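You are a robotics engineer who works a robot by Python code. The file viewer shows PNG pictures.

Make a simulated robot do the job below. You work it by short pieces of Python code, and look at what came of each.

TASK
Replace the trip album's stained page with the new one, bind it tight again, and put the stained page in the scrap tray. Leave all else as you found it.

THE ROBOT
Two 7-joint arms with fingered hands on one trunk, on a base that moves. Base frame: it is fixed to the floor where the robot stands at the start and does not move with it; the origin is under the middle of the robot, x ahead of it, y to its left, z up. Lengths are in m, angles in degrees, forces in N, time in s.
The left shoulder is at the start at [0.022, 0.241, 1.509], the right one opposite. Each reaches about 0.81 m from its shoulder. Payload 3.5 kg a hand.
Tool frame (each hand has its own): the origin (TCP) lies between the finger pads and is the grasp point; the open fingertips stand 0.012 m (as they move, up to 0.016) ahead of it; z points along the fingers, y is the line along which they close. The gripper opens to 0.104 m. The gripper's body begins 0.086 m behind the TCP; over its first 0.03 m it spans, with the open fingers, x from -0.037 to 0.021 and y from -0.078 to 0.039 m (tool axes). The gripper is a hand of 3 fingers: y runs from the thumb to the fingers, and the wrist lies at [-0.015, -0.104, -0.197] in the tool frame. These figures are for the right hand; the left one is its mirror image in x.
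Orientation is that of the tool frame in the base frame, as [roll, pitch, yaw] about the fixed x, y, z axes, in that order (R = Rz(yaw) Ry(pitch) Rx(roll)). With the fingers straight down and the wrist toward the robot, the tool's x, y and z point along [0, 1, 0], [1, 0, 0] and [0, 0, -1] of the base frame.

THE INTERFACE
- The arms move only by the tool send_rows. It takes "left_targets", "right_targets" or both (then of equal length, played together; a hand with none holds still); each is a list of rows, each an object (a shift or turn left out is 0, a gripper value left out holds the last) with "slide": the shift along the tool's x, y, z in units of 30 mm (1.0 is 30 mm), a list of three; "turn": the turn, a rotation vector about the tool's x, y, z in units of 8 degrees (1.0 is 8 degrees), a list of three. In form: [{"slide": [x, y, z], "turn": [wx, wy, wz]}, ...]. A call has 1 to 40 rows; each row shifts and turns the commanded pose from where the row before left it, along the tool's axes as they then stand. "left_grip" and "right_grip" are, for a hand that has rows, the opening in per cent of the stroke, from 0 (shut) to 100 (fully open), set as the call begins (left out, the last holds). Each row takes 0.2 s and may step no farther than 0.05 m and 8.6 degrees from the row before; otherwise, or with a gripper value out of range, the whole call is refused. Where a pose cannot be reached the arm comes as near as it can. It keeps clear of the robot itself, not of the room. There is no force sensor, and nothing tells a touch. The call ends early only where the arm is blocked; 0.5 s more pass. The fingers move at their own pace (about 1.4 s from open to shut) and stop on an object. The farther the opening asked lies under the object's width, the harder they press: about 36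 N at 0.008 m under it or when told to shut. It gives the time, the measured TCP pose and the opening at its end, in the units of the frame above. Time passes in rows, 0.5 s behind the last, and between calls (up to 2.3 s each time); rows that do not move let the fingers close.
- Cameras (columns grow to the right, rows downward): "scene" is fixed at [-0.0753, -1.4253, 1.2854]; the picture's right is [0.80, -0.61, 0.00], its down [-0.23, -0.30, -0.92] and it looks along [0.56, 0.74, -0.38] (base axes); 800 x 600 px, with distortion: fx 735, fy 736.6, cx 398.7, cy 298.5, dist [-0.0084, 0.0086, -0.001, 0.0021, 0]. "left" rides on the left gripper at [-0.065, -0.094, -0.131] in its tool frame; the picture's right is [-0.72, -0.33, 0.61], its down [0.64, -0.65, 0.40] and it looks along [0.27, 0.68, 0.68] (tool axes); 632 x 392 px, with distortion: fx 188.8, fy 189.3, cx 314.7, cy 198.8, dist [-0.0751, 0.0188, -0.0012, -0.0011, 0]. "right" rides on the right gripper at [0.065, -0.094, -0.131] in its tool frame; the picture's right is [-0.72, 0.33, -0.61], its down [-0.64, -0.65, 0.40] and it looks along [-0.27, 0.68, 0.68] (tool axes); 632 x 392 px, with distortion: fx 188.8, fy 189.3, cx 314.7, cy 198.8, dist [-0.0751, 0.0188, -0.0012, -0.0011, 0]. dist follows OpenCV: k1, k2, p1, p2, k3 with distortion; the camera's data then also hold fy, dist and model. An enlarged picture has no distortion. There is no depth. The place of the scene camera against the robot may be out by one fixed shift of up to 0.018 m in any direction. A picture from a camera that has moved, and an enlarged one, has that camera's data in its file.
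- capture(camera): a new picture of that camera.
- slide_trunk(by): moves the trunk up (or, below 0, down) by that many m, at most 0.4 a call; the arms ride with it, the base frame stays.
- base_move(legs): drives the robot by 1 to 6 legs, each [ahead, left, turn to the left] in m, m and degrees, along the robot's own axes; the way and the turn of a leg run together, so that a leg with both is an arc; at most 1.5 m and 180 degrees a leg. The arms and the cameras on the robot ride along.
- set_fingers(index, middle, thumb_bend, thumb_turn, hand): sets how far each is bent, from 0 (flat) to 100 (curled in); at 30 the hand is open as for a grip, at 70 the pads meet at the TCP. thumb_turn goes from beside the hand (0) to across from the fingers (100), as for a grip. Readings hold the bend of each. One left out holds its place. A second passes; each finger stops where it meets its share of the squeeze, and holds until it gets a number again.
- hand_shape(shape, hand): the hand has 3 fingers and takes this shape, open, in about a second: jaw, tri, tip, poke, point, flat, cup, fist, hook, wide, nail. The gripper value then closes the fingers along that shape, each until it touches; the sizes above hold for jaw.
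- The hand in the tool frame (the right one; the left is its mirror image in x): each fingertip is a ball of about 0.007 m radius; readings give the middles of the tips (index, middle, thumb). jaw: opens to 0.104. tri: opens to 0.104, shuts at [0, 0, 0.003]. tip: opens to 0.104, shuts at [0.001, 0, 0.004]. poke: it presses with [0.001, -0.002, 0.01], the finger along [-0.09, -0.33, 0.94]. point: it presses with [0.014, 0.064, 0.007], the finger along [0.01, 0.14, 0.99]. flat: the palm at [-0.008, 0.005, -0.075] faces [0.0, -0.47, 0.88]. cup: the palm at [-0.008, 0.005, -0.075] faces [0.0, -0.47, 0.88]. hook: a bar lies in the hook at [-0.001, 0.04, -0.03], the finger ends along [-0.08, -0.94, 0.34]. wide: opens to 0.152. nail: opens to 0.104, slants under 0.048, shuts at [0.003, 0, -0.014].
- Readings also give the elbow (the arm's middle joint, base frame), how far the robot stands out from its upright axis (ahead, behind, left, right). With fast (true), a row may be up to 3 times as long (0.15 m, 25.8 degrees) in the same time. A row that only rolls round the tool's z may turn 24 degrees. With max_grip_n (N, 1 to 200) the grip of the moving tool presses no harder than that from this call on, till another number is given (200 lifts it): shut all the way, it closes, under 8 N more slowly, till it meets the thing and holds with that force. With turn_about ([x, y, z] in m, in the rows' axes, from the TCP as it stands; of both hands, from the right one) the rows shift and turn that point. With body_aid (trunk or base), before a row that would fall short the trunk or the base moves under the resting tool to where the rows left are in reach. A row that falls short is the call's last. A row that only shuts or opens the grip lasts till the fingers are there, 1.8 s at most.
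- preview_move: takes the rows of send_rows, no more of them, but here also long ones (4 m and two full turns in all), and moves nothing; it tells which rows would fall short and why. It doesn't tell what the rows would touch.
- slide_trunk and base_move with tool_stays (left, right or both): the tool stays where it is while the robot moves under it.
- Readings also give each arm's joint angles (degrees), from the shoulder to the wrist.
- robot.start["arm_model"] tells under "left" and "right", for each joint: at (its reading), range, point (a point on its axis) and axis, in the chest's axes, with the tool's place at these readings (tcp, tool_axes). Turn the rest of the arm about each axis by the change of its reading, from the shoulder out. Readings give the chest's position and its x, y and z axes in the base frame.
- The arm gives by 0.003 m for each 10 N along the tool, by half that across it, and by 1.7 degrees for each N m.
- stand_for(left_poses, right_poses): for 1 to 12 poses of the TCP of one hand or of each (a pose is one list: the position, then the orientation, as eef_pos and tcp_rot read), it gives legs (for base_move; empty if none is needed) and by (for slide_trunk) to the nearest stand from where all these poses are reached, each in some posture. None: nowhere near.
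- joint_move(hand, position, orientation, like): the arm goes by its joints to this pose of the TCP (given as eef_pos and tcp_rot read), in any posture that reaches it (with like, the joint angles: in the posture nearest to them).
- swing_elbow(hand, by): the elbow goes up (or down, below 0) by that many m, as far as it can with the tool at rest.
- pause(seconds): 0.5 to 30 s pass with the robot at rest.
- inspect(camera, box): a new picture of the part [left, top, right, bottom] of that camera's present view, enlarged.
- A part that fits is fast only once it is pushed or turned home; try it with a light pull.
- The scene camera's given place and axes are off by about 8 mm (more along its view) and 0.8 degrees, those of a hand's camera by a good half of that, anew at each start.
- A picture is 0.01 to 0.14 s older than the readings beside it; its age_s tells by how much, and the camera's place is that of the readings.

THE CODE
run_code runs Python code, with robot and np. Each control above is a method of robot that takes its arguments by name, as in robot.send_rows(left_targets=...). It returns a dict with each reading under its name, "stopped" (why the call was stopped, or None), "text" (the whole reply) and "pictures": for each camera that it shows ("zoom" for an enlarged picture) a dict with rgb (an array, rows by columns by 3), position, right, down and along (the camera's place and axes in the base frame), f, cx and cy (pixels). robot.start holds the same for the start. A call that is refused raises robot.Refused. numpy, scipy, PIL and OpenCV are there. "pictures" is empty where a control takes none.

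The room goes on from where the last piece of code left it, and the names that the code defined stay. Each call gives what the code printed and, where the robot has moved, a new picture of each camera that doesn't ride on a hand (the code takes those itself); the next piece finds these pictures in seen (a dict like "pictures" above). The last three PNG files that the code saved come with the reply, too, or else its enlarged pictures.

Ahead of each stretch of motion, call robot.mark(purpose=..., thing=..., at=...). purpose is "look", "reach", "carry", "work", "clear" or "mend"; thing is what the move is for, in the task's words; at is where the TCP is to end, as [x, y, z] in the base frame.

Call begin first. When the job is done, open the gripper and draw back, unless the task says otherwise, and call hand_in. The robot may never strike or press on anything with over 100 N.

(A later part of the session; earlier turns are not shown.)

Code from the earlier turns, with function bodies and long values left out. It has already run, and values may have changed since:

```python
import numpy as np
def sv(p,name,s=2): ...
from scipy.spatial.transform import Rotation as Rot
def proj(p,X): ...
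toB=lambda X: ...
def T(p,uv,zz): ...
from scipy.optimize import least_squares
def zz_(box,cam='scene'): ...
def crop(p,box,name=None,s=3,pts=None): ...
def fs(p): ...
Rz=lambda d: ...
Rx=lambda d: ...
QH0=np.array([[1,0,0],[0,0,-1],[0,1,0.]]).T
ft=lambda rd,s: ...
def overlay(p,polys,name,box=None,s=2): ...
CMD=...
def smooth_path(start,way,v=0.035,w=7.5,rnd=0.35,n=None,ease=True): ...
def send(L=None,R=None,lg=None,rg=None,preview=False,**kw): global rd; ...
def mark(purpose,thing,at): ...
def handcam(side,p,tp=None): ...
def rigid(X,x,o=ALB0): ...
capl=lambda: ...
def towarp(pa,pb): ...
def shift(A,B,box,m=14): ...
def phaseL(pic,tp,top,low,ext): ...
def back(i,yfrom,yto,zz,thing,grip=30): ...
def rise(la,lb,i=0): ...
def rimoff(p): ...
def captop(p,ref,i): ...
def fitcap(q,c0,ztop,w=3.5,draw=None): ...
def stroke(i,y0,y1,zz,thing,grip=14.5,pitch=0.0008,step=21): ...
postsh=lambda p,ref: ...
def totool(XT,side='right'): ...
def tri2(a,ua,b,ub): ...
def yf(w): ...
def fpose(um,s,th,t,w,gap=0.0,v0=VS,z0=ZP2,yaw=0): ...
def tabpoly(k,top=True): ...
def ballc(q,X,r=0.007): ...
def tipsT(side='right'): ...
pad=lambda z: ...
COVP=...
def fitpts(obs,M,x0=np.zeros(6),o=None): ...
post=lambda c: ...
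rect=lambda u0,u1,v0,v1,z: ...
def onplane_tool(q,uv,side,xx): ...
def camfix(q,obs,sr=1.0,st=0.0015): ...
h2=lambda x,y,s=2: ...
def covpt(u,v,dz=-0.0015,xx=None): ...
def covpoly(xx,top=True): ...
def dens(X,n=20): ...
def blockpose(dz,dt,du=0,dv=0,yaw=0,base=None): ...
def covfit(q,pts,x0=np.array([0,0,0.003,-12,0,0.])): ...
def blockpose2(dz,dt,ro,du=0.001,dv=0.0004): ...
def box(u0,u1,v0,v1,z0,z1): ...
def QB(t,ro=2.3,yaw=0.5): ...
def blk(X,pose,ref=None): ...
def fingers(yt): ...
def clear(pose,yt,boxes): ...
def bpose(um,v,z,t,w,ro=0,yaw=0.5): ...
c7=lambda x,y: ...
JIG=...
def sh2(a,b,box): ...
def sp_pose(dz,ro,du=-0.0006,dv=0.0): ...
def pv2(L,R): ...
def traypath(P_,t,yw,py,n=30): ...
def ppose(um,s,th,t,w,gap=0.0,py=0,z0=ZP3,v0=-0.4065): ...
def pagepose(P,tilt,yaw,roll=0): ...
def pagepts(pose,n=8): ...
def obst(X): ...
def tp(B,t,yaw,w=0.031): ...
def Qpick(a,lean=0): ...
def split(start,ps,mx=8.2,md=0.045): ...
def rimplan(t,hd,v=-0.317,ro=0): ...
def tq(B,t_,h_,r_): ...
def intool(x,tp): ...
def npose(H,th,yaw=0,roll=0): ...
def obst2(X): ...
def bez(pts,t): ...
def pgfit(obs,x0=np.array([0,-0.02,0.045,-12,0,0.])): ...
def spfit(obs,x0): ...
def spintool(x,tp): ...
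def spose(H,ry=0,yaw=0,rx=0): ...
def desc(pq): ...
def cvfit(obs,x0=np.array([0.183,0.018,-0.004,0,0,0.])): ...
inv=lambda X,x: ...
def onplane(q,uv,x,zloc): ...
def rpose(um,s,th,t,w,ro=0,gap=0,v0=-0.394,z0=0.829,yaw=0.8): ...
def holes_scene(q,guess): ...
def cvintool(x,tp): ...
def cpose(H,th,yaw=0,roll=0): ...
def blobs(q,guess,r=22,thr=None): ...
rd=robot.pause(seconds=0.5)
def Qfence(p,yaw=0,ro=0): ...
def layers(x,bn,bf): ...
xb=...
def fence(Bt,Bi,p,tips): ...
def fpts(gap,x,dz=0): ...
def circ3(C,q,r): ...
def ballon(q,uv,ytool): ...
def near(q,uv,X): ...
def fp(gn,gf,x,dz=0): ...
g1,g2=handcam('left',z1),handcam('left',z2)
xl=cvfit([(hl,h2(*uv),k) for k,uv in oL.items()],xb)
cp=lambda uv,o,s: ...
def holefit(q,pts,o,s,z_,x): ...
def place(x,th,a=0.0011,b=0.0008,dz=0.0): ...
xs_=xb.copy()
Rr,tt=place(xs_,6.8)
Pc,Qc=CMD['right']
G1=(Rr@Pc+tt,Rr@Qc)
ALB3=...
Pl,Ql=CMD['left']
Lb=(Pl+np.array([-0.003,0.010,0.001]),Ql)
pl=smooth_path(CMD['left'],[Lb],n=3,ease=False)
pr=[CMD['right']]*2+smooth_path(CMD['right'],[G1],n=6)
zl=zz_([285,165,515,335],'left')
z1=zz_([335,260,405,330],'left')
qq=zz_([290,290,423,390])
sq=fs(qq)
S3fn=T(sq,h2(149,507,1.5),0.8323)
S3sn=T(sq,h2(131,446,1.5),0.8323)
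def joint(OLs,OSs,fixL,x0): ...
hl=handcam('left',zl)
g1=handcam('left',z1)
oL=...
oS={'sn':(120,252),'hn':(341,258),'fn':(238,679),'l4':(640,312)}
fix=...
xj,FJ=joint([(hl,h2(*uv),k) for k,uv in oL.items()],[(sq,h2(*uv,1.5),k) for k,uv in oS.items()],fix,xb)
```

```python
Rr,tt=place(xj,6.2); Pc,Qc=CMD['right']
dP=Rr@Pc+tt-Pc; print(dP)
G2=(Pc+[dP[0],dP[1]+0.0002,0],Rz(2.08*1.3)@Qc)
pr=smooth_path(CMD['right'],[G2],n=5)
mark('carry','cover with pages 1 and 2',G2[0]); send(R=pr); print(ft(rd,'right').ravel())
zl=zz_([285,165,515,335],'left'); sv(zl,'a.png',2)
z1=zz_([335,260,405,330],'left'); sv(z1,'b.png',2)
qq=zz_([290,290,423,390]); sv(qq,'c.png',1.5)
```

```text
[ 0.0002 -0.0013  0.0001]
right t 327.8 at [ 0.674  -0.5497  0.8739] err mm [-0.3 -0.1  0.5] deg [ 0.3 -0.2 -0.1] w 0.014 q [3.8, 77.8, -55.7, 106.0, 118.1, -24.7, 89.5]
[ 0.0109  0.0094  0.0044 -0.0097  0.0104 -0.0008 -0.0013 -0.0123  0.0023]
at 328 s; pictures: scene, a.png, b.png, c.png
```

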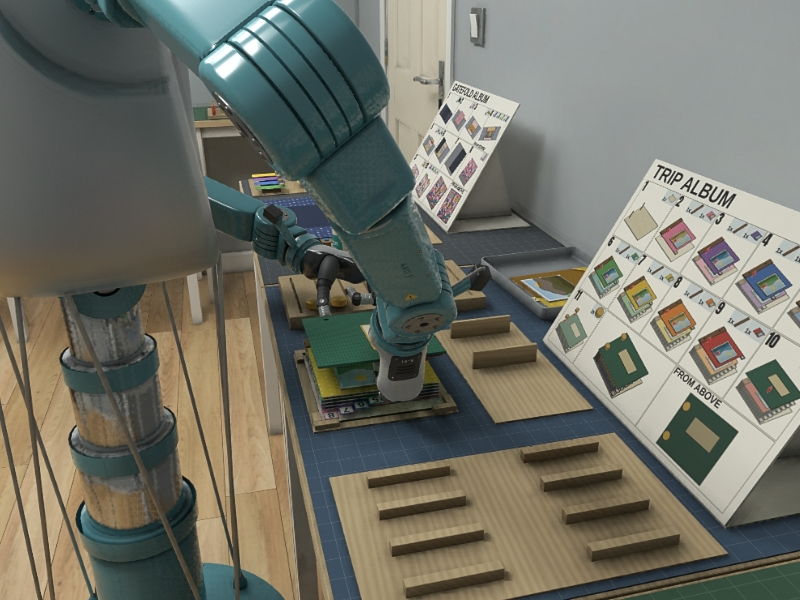

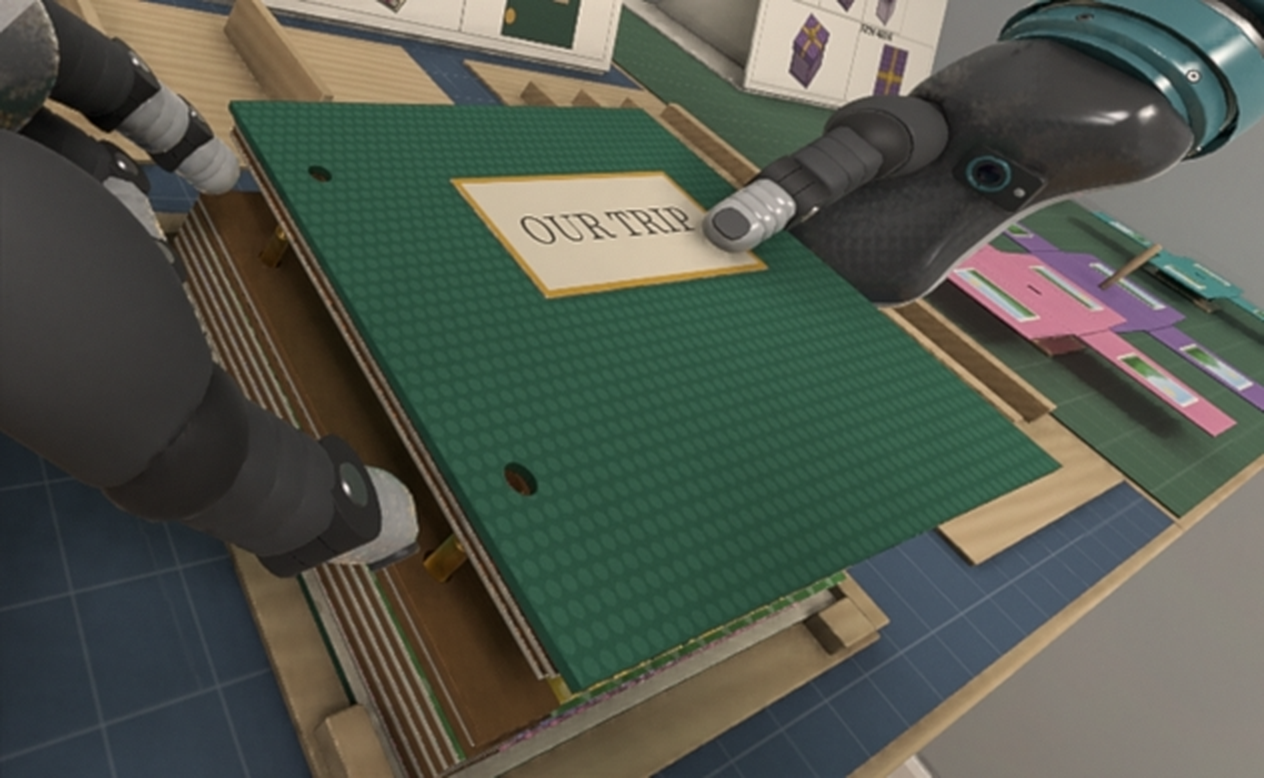

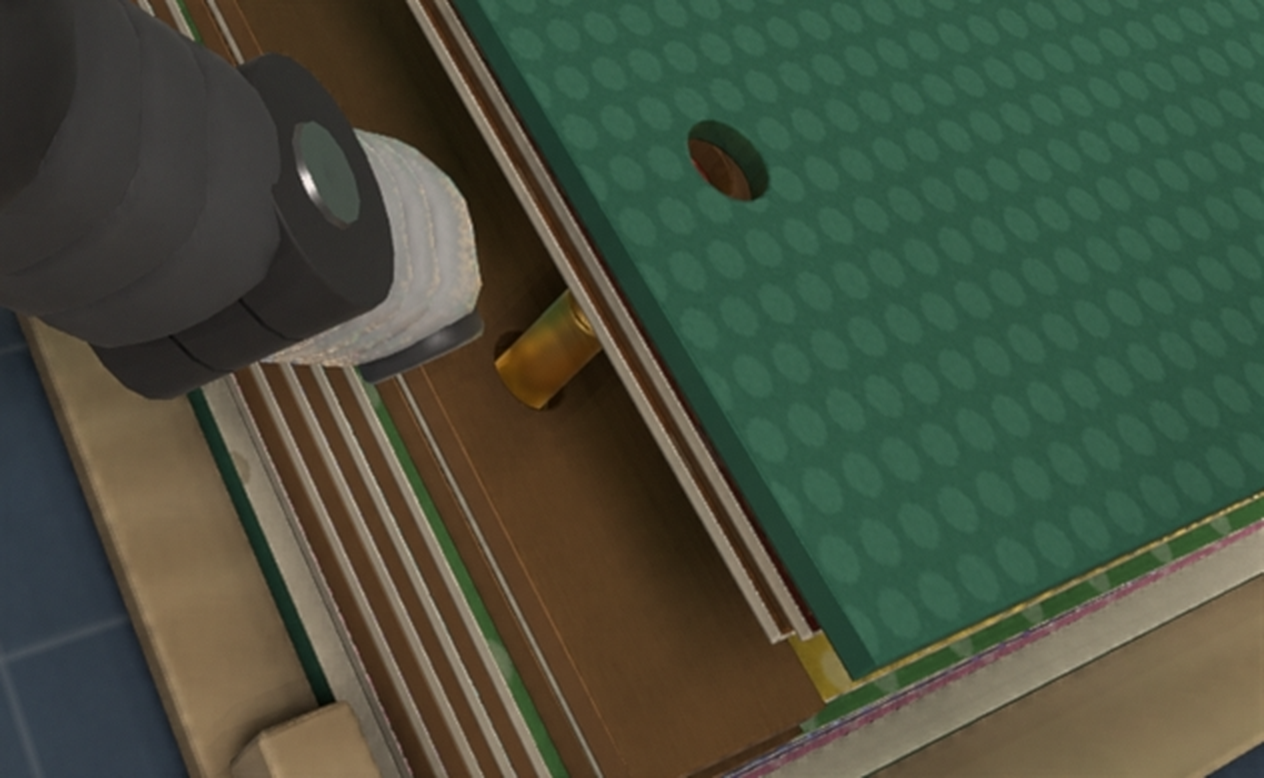

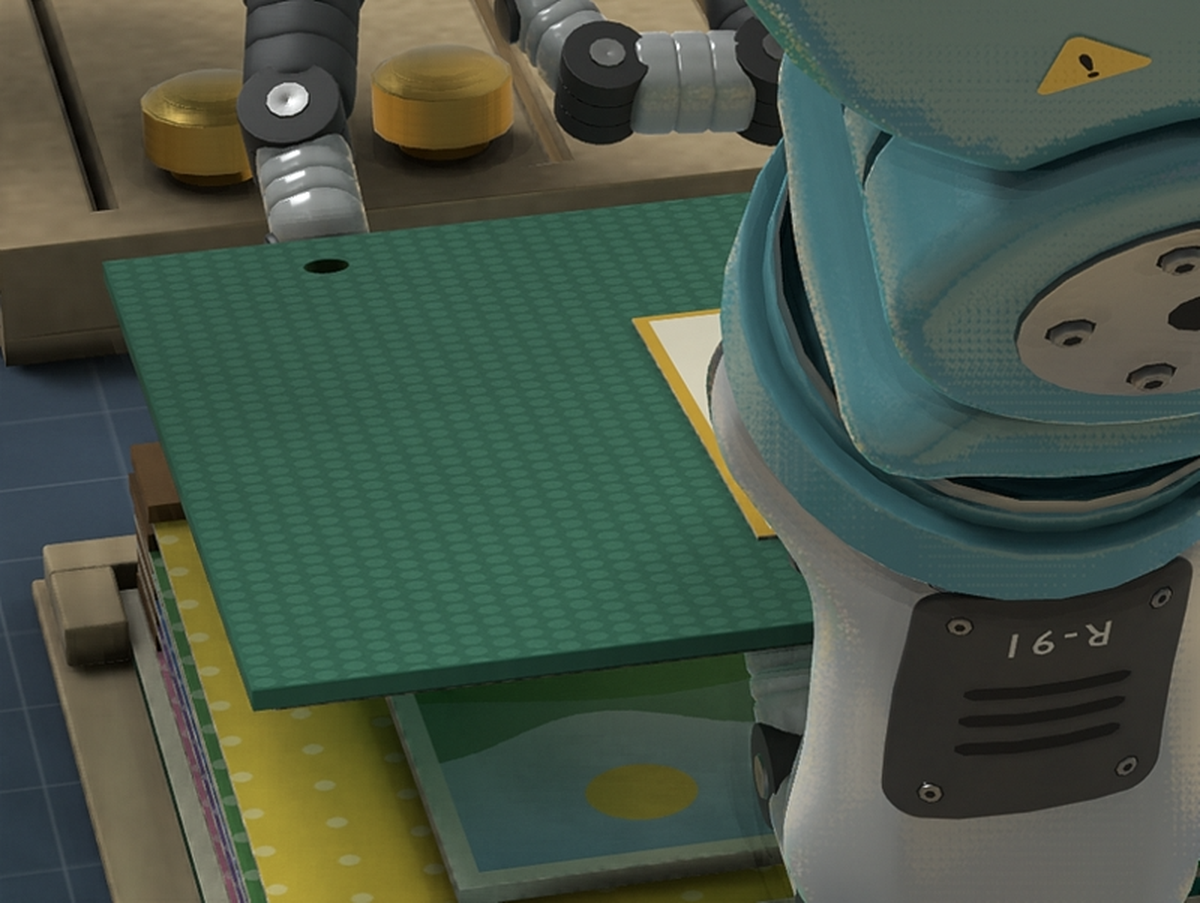

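```python
sq=fs(qq); hl=handcam('left',zl); g1=handcam('left',z1)
oL={'sn':(579,692),'sf':(231,101),'ff':(644,109),'fn':(1062,465),'hn':(520,479),'hf':(320,173),'l3':(451,179),'l2':(664,172),'l1':(767,268),'l4':(547,298)}
oS={'sn':(103,262),'hn':(326,266),'fn':(252,692),'l4':(632,319),'l1':(758,538)}
fix=[(g1,h2(530,374),np.array([0.6214,-0.4187,0.8323]),0.5),(g1,h2(822,704),S3fn,0.5),(hl,h2(271,256),np.array([0.7114,-0.4187,0.8323]),1),(hl,h2(200,194),S3sn+[0.15,0,0],1)]
xj,FJ=joint([(hl,h2(*uv),k) for k,uv in oL.items()],[(sq,h2(*uv,1.5),k) for k,uv in oS.items()],fix,xj)
gj=FJ(g1)
for nm,uv,z_ in [('cov top',(872,672),0.8439),('cov bot',(851,679),0.8411),('p1 bot',(805,640),0.83675),('p2 bot',(777,642),0.8323)]: print(nm,onplane(gj,h2(*uv),xj,z_).round(4))
def postpoly(c,z0=0.8323,z1=0.853):
    return [toB(np.array([[c[0]+0.0025*np.cos(a_),c[1]+0.0025*np.sin(a_),z_] for a_ in np.linspace(0,6.3,24)])) for z_ in (z0,0.845,z1)]
z2=zz_([290,180,360,240],'left'); g2=FJ(handcam('left',z2))
overlay(gj,postpoly((0.6214,-0.4187)),'a.png',box=(220,40,420,220),s=6); overlay(g2,postpoly((0.7114,-0.4187)),'b.png')
```

```text
tilt 6.11 roll -0.40 yaw -0.72 res [ 1.1 -1.1  0.5 -0.9  0.  -1.2  0.4  1.   0.3  0.4  0.7  0.1 -1.6  0.3 -1.5 -0.4  0.1  0.4 -1.3  0.8 -0.1  0.3  0.8  0.3 -0.2 -0.2 -0.7 -0.2 -0.
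 -0.   0.4 -0.1 -0.3  0.4  0.   2.5  0.4 -2.5] cam [-0.0025 -0.0012  0.0026  0.4895 -0.1384  0.219 ]
post n [-1.21  1.27  0.14] mm from the cover hole / block underside
post f [-1.22  2.46 -0.37] mm from the cover hole / block underside
cov top [ 0.5888 -0.4027  0.8439]
cov bot [ 0.5892 -0.4032  0.8411]
p1 bot [ 0.5926 -0.405   0.8368]
p2 bot [ 0.5936 -0.4063  0.8323]
at 328 s; pictures: a.png, b.png
```

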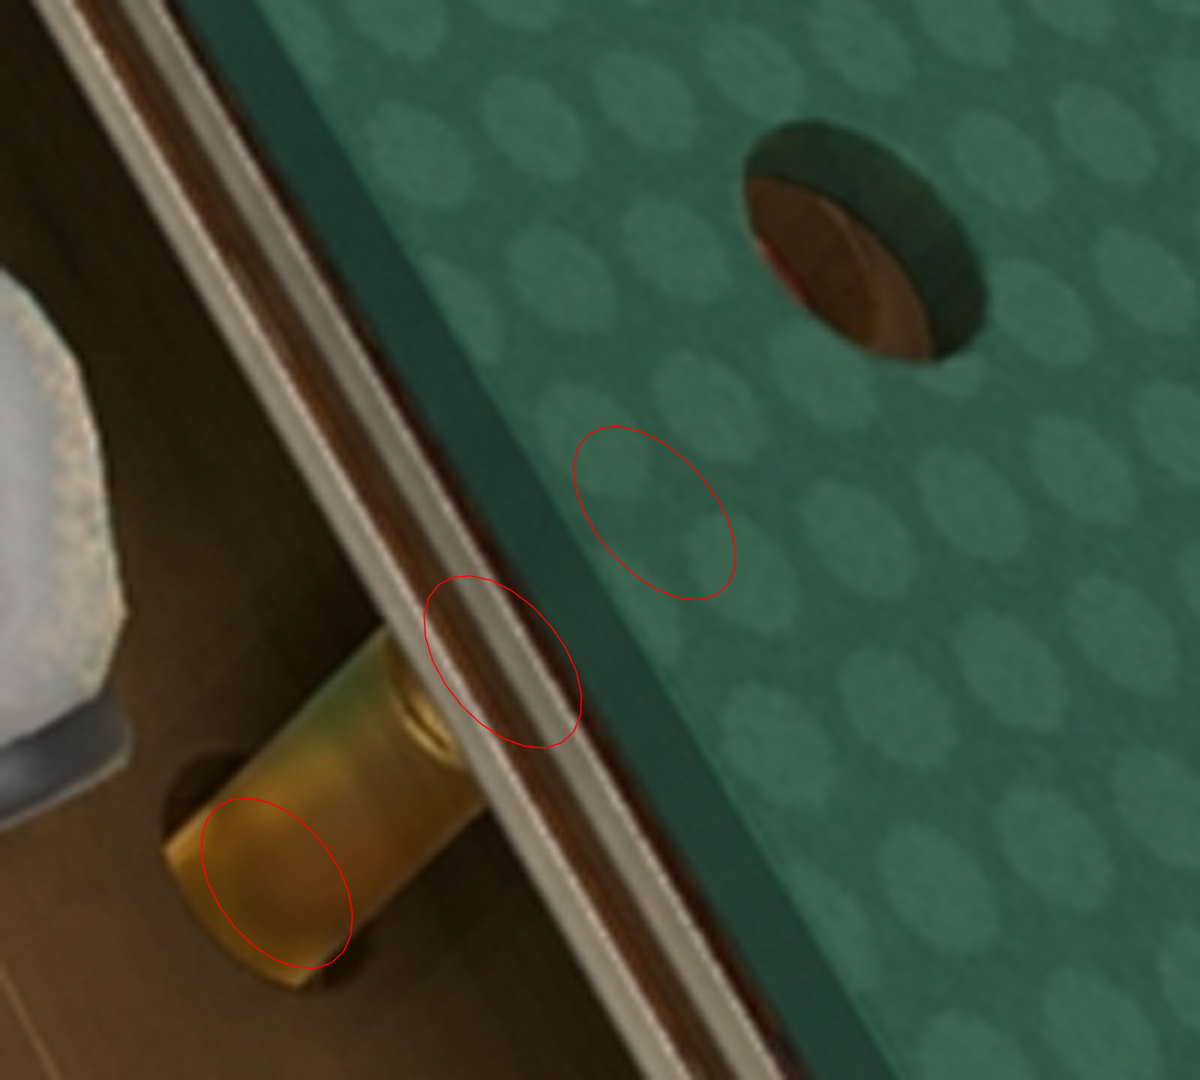

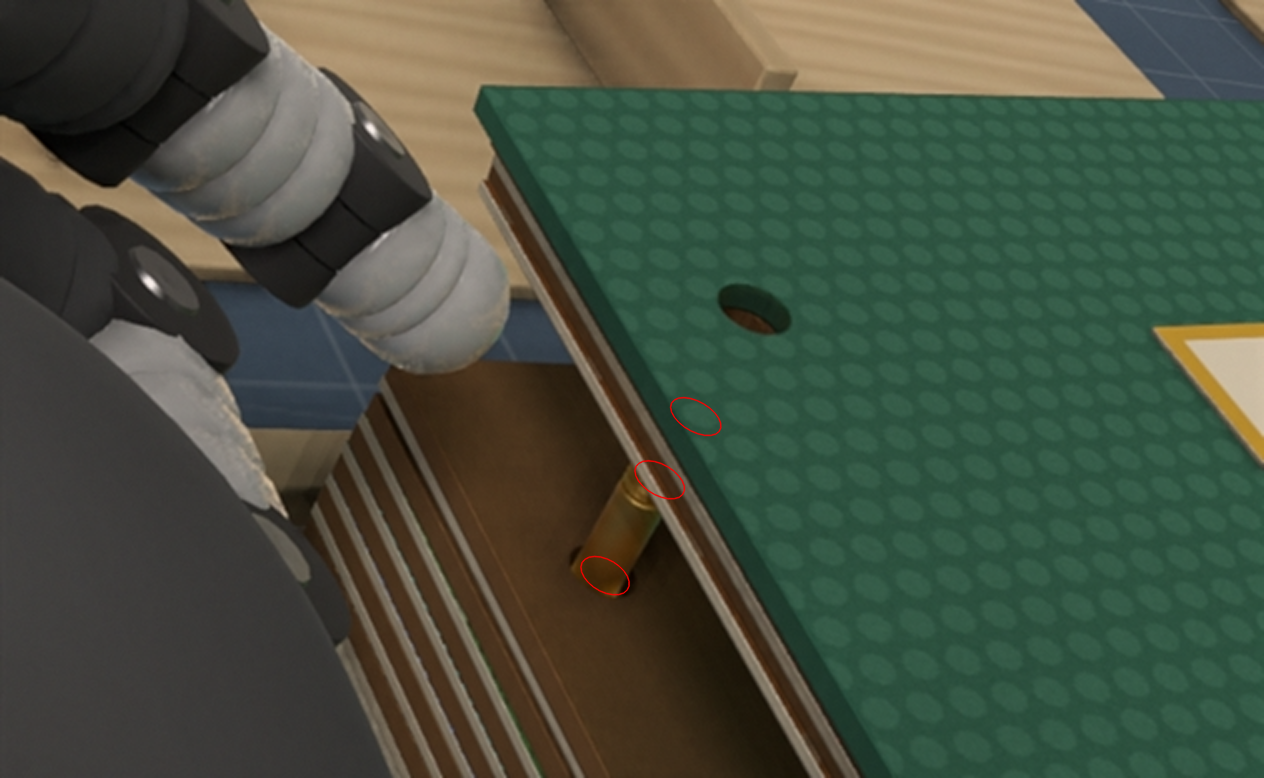

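```python
Pc,Qc=CMD['right']
G3=(Pc+[-0.0005,0.0012,0],Rz(1.7)@Qc)
mark('carry','cover with pages 1 and 2',G3[0]); send(R=smooth_path(CMD['right'],[G3],n=3,ease=False)); print(ft(rd,'right').ravel())
def look3():
    global zl,z1,qq
    zl=zz_([285,165,515,335],'left'); sv(zl,'a.png',2)
    z1=zz_([335,260,405,330],'left'); sv(z1,'b.png',2)
    qq=zz_([290,290,423,390]); sv(qq,'c.png',1.5)
look3()
```

```text
right t 328.9 at [ 0.6741 -0.5479  0.8733] err mm [ 0.3  0.5 -0.1] deg [-0.  -0.   0.1] w 0.0125 q [5.1, 77.2, -55.9, 105.5, 116.4, -27.1, 90.0]
[ 0.0124  0.0105  0.0052 -0.0099  0.0096 -0.0018 -0.0019 -0.0109  0.002 ]
at 329 s; pictures: scene, a.png, b.png, c.png
```

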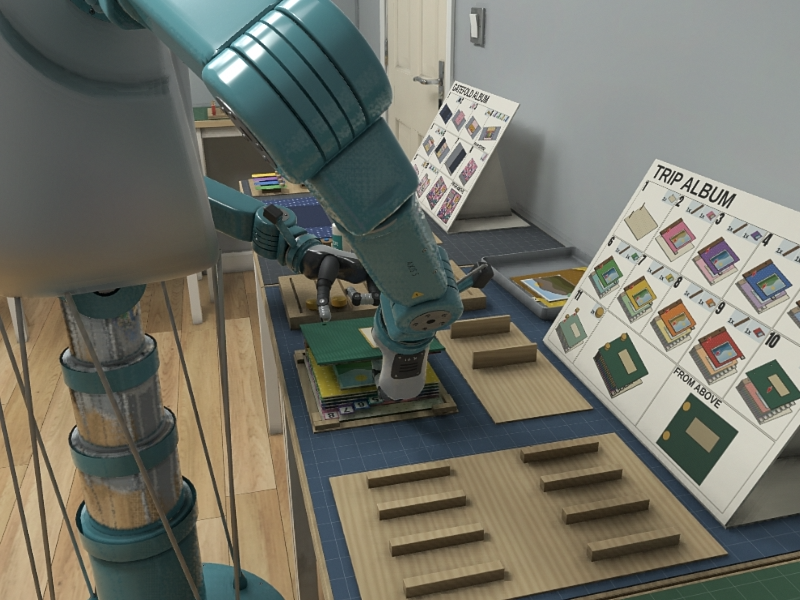

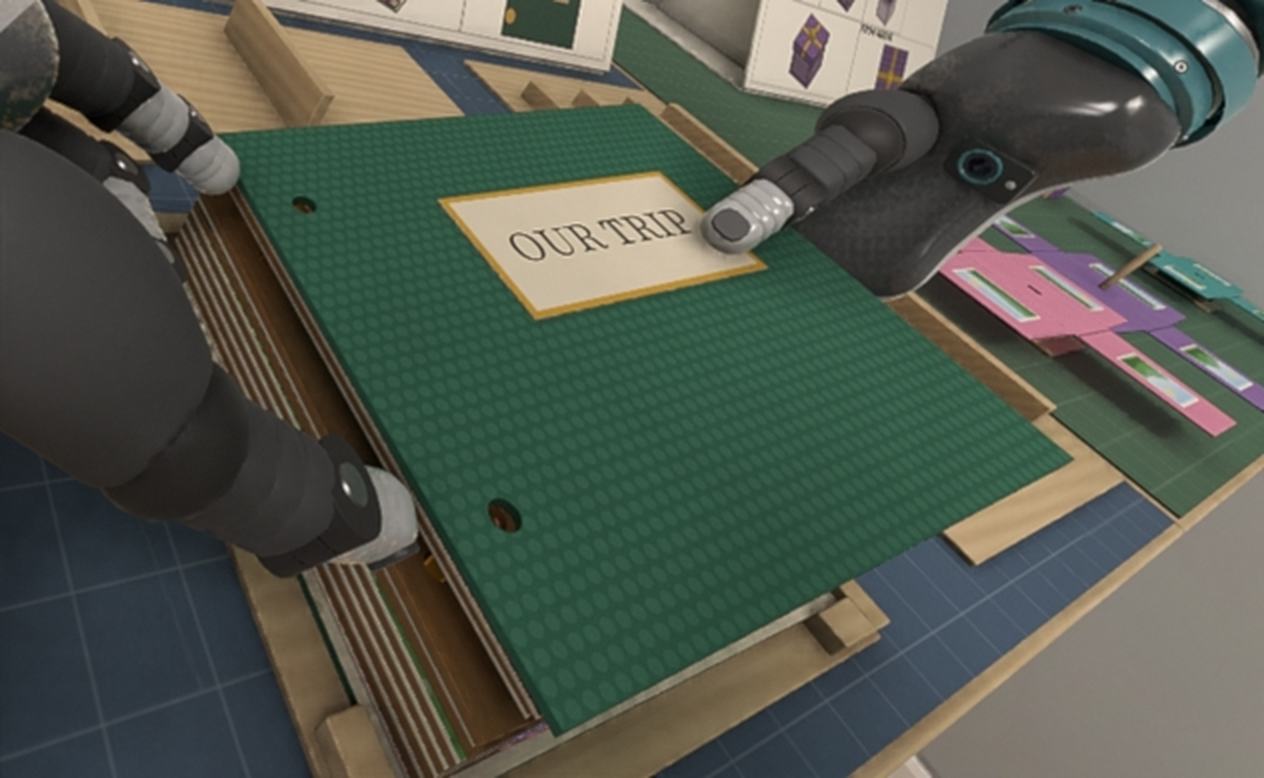

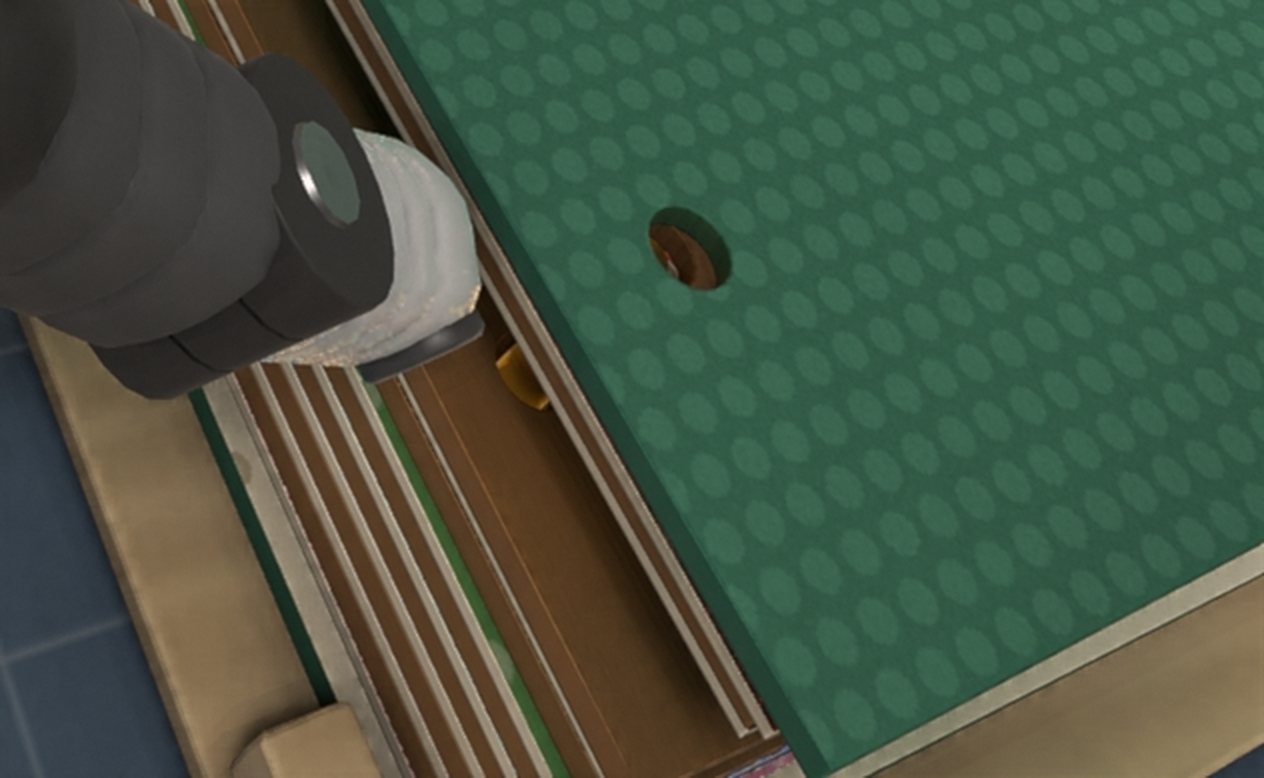

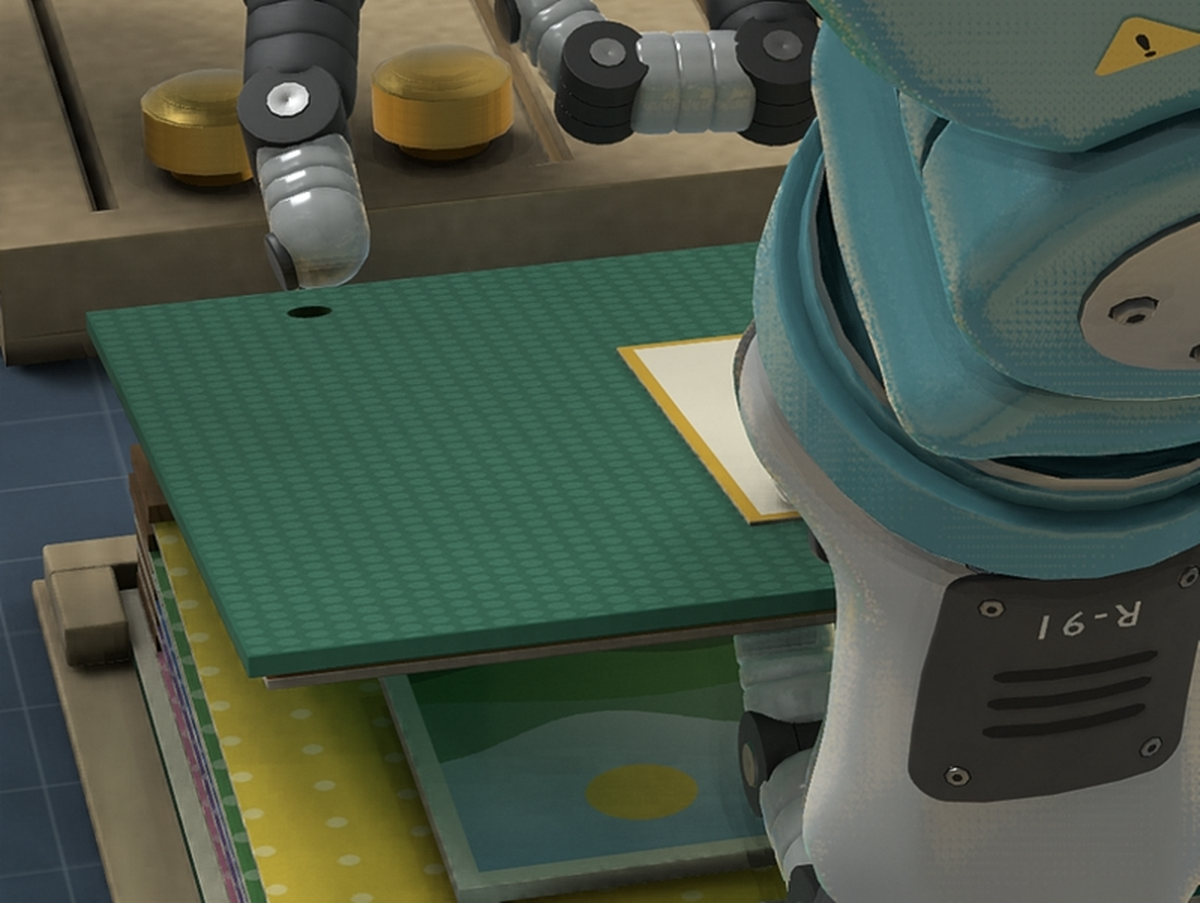

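```python
sq=fs(qq); hl=FJ(handcam('left',zl)); g1=FJ(handcam('left',z1))
oL={'sn':(557,733),'sf':(219,134),'ff':(639,105),'fn':(1072,458),'hn':(505,516),'hf':(304,205),'l3':(438,200),'l2':(660,171),'l1':(767,268),'l4':(536,320)}
oS={'sn':(86,313),'hn':(309,312),'fn':(248,660),'l4':(617,348),'l1':(751,522)}
def fit2(oL,oS,x0):
    x=cvfit([(hl,h2(*uv),k) for k,uv in oL.items()]+[(sq,h2(*uv,1.5),k) for k,uv in oS.items()],x0)
    for nm,X in (('n',[0.6214,-0.4187,0.853]),('f',[0.7114,-0.4187,0.853])): print('post',nm,((inv(np.array(X),x)-np.array(COVP['h'+nm])+[0,0,0.0116])*1e3).round(2),'mm from the cover hole / block underside')
    return x
xj=fit2(oL,oS,xj)
z2=zz_([305,195,345,220],'left'); g2=FJ(handcam('left',z2)); z3=zz_([350,270,390,295],'left'); g3=FJ(handcam('left',z3))
sv(z3,'a.png',2); sv(z2,'b.png',2); crop(z1,(340,330,440,389),'c.png',s=12)
```

```text
tilt 9.98 roll 0.15 yaw 0.18 res [ 2.4 -0.2 -1.8 -1.1  1.1 -2.   0.9  0.9 -0.3 -0.2  0.9 -0.7 -1.5 -0.3 -1.4 -0.2 -0.4  0.  -1.7  0.5  0.2  0.3  1.1  0.2  0.1 -0.4 -0.9  0.1 -0.8
  1. ] [('hn', array([ 0.6197, -0.418 ,  0.8567])), ('hf', array([ 0.7097, -0.4177,  0.8565]))]
post n [ 1.68 -0.1   7.79] mm from the cover hole / block underside
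post f [ 1.68 -0.42  7.98] mm from the cover hole / block underside
at 329 s; pictures: a.png, b.png, c.png
```

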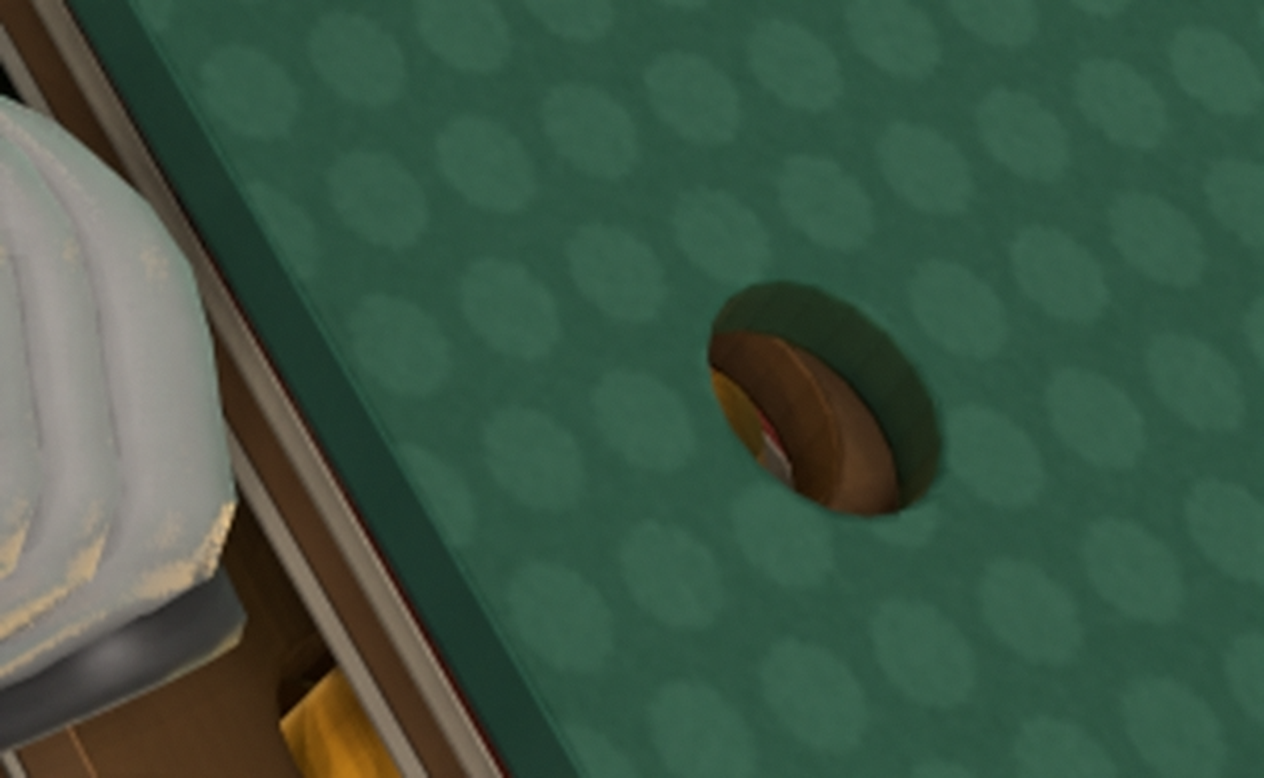

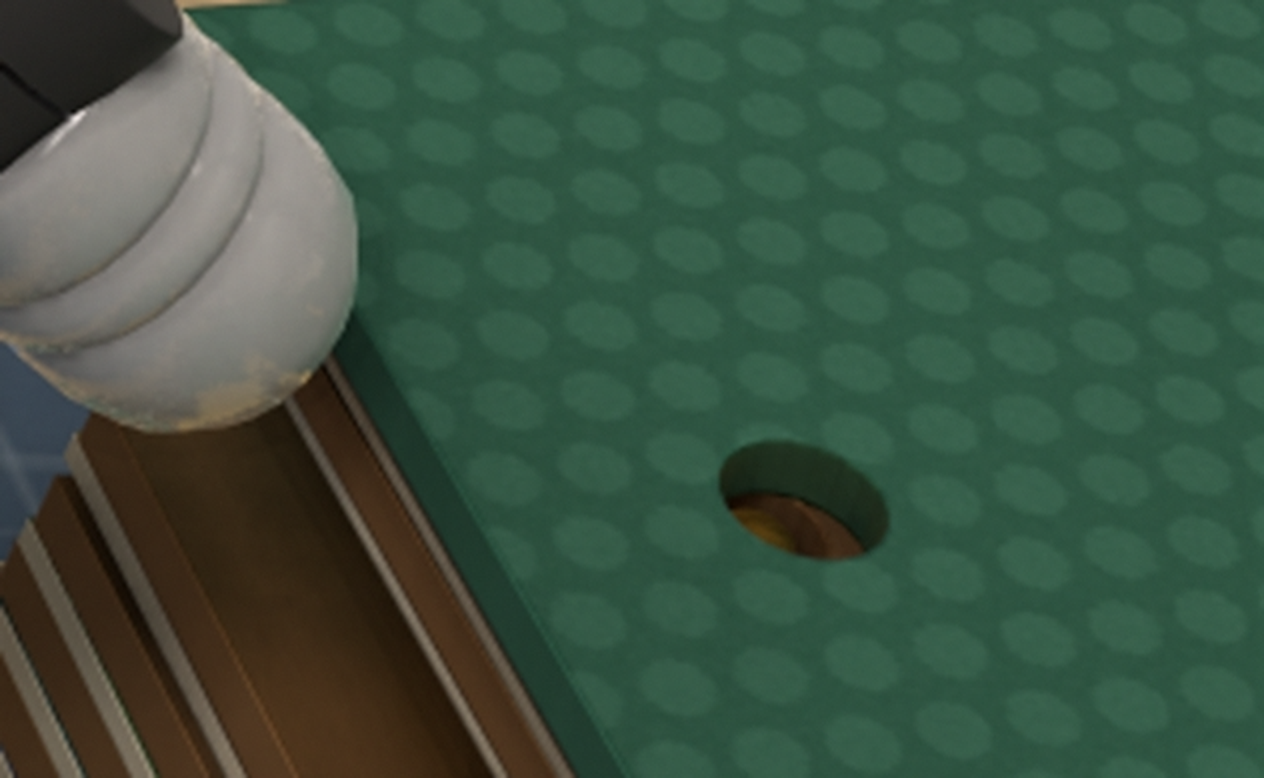

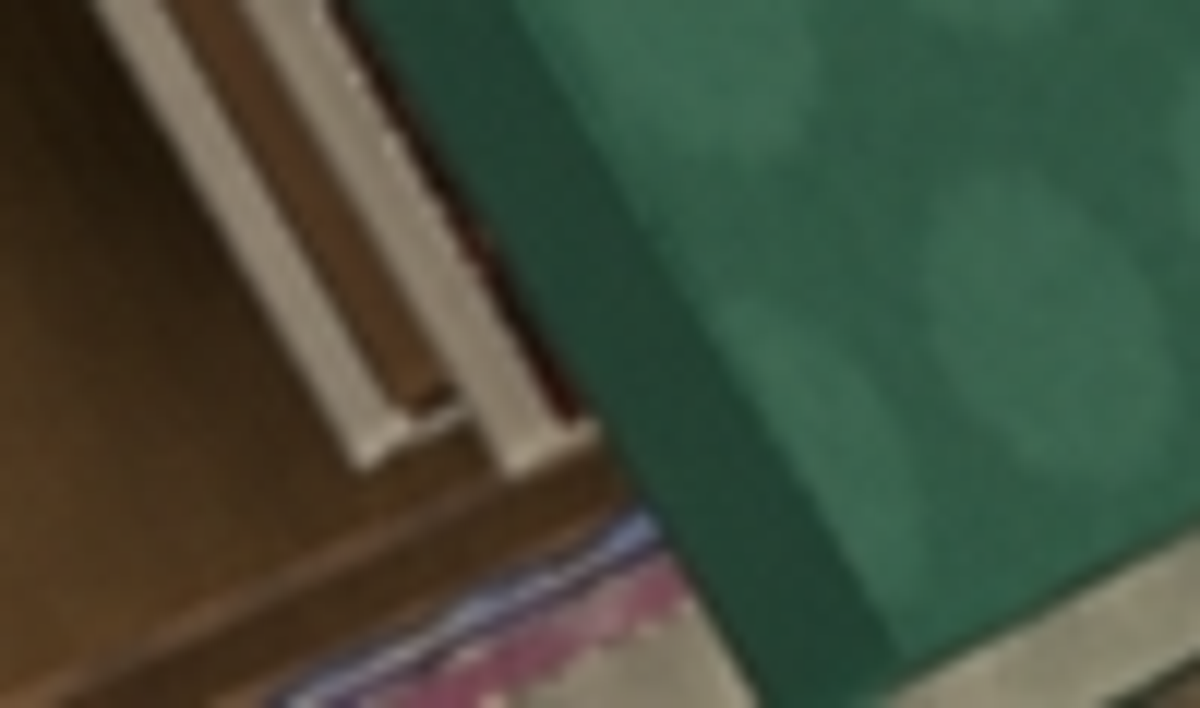

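```python
Pc,Qc=CMD['right']
G4=(Pc+[0.0003,-0.0003,-0.0055],Rx(-1.5)@Rz(-2.0)@Qc); print(clear(G4,0.011,{**JIG,**ALB3}))
mark('carry','cover with pages 1 and 2',G4[0]); send(R=smooth_path(CMD['right'],[G4],n=4)); print(ft(rd,'right').ravel())
look3()
```

```text
{'stack': np.float64(11.2), 'tab4': np.float64(5.9), 'tab5': np.float64(9.9), 'pad4': np.float64(11.1), 't3': np.float64(8.6), 'p3': np.float64(6.7), 'pad3': np.float64(7.3)}
right t 330.0 at [ 0.6733 -0.5488  0.8682] err mm [-0.9  0.   0.3] deg [ 0.6 -0.1 -0.1] w 0.0128 q [5.2, 77.1, -57.2, 106.1, 113.6, -24.5, 94.1]
[ 0.0111  0.0099  0.0038 -0.0099  0.011  -0.0016 -0.0019 -0.0109  0.002 ]
at 330 s; pictures: scene, a.png, b.png, c.png
```

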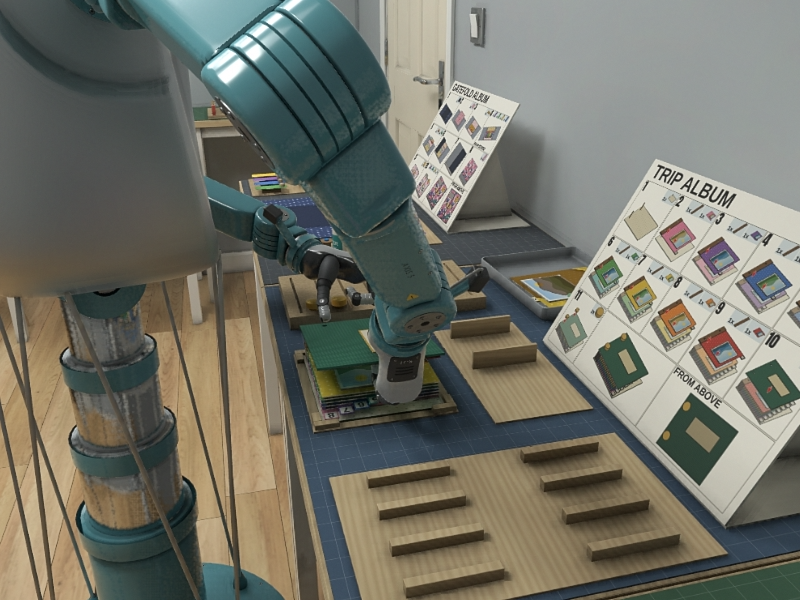

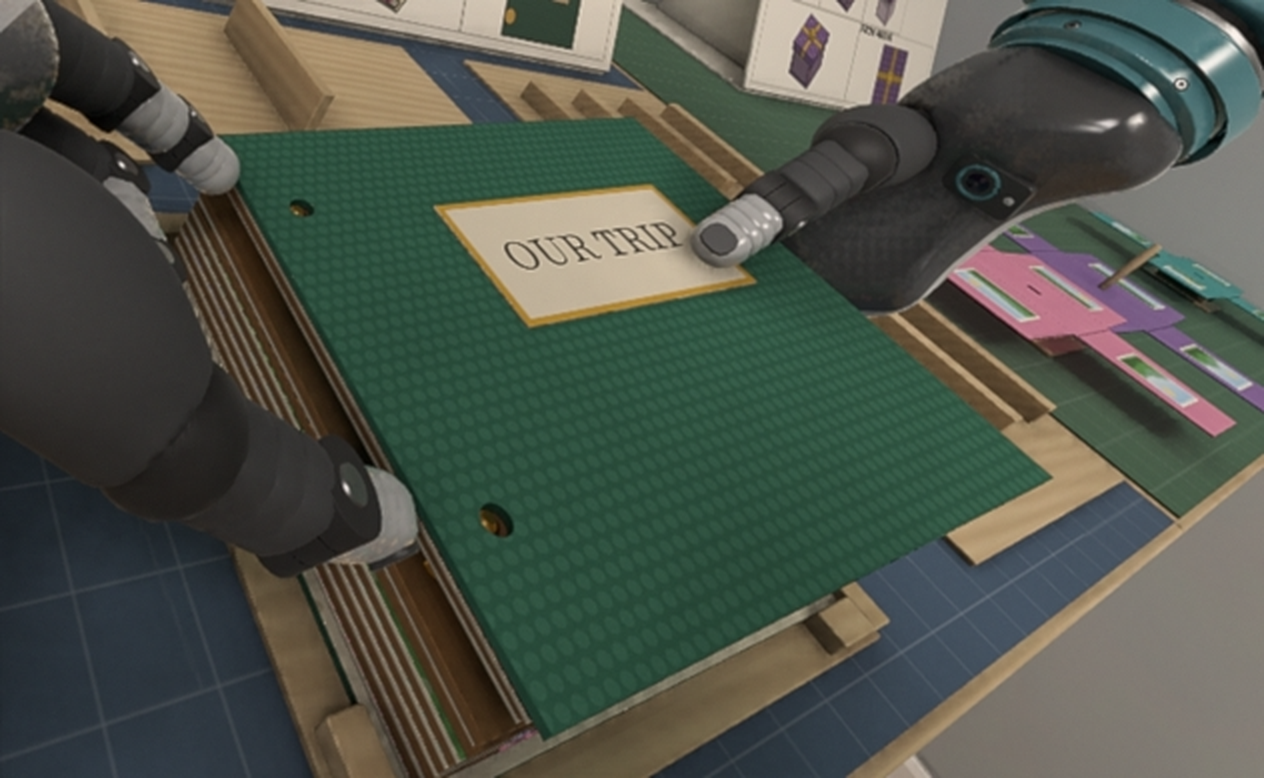

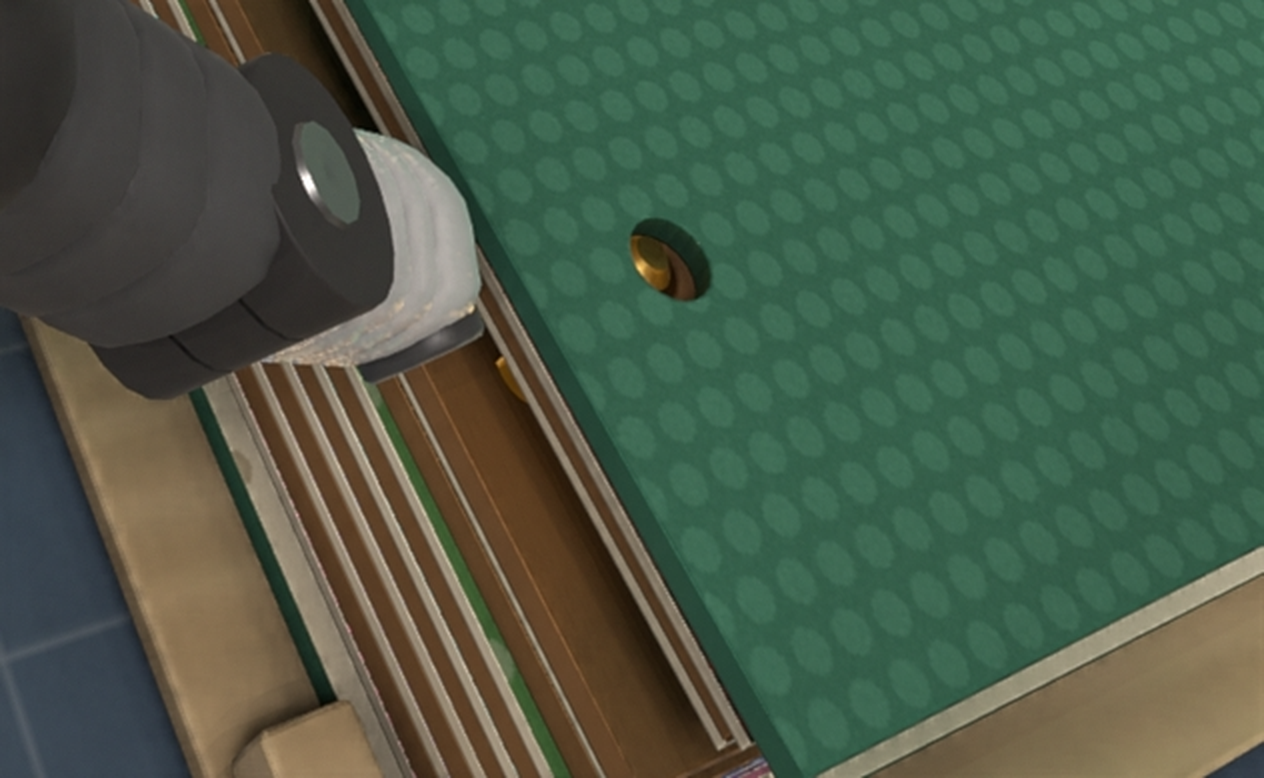

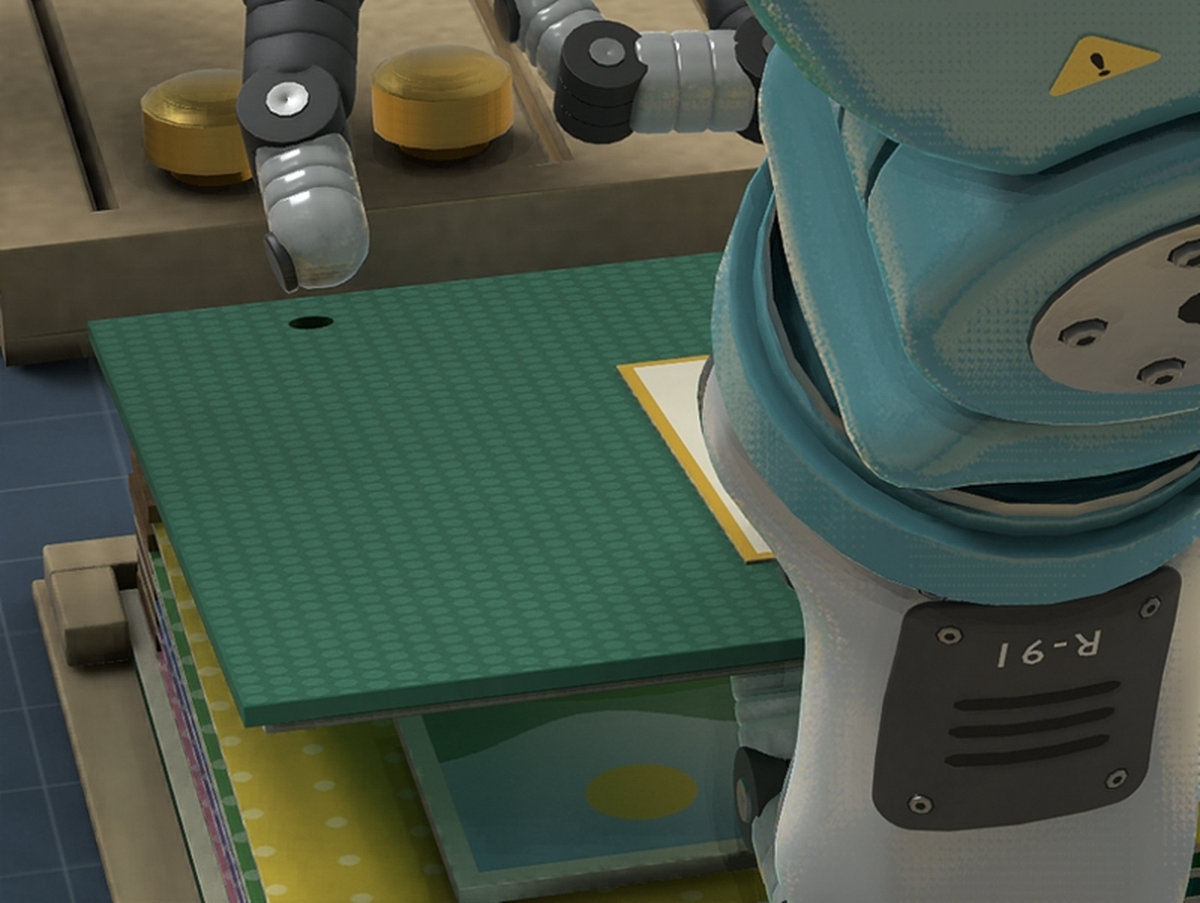

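```python
sq=fs(qq); hl=FJ(handcam('left',zl))
oL={'sn':(547,738),'sf':(218,136),'ff':(630,118),'fn':(1050,477),'hn':(496,520),'hf':(301,208),'l3':(433,207),'l2':(653,184),'l1':(756,283),'l4':(529,327)}
oS={'sn':(88,322),'hn':(311,322),'fn':(245,710),'l4':(616,366),'l1':(747,561)}
xj=fit2(oL,oS,xj)
z2=zz_([305,195,345,220],'left'); g2=FJ(handcam('left',z2)); z3=zz_([350,270,390,295],'left'); g3=FJ(handcam('left',z3))
sv(z3,'a.png',2); sv(z2,'b.png',2)
```

```text
tilt 8.29 roll -0.25 yaw -0.10 res [ 1.8 -0.5 -2.  -1.3  2.  -1.6  1.   0.5  0.1  0.4  0.9 -0.5 -1.1 -0.4 -1.9 -0.1 -0.6 -0.2 -1.7  0.9  0.1  0.1  0.6  0.5 -0.2 -0.4 -0.3 -0.3 -0.3
  1. ] [('hn', array([ 0.6199, -0.4174,  0.8547])), ('hf', array([ 0.7099, -0.4175,  0.8551]))]
post n [ 1.5  -1.08  9.74] mm from the cover hole / block underside
post f [ 1.5  -0.86  9.37] mm from the cover hole / block underside
at 330 s; pictures: a.png, b.png
```

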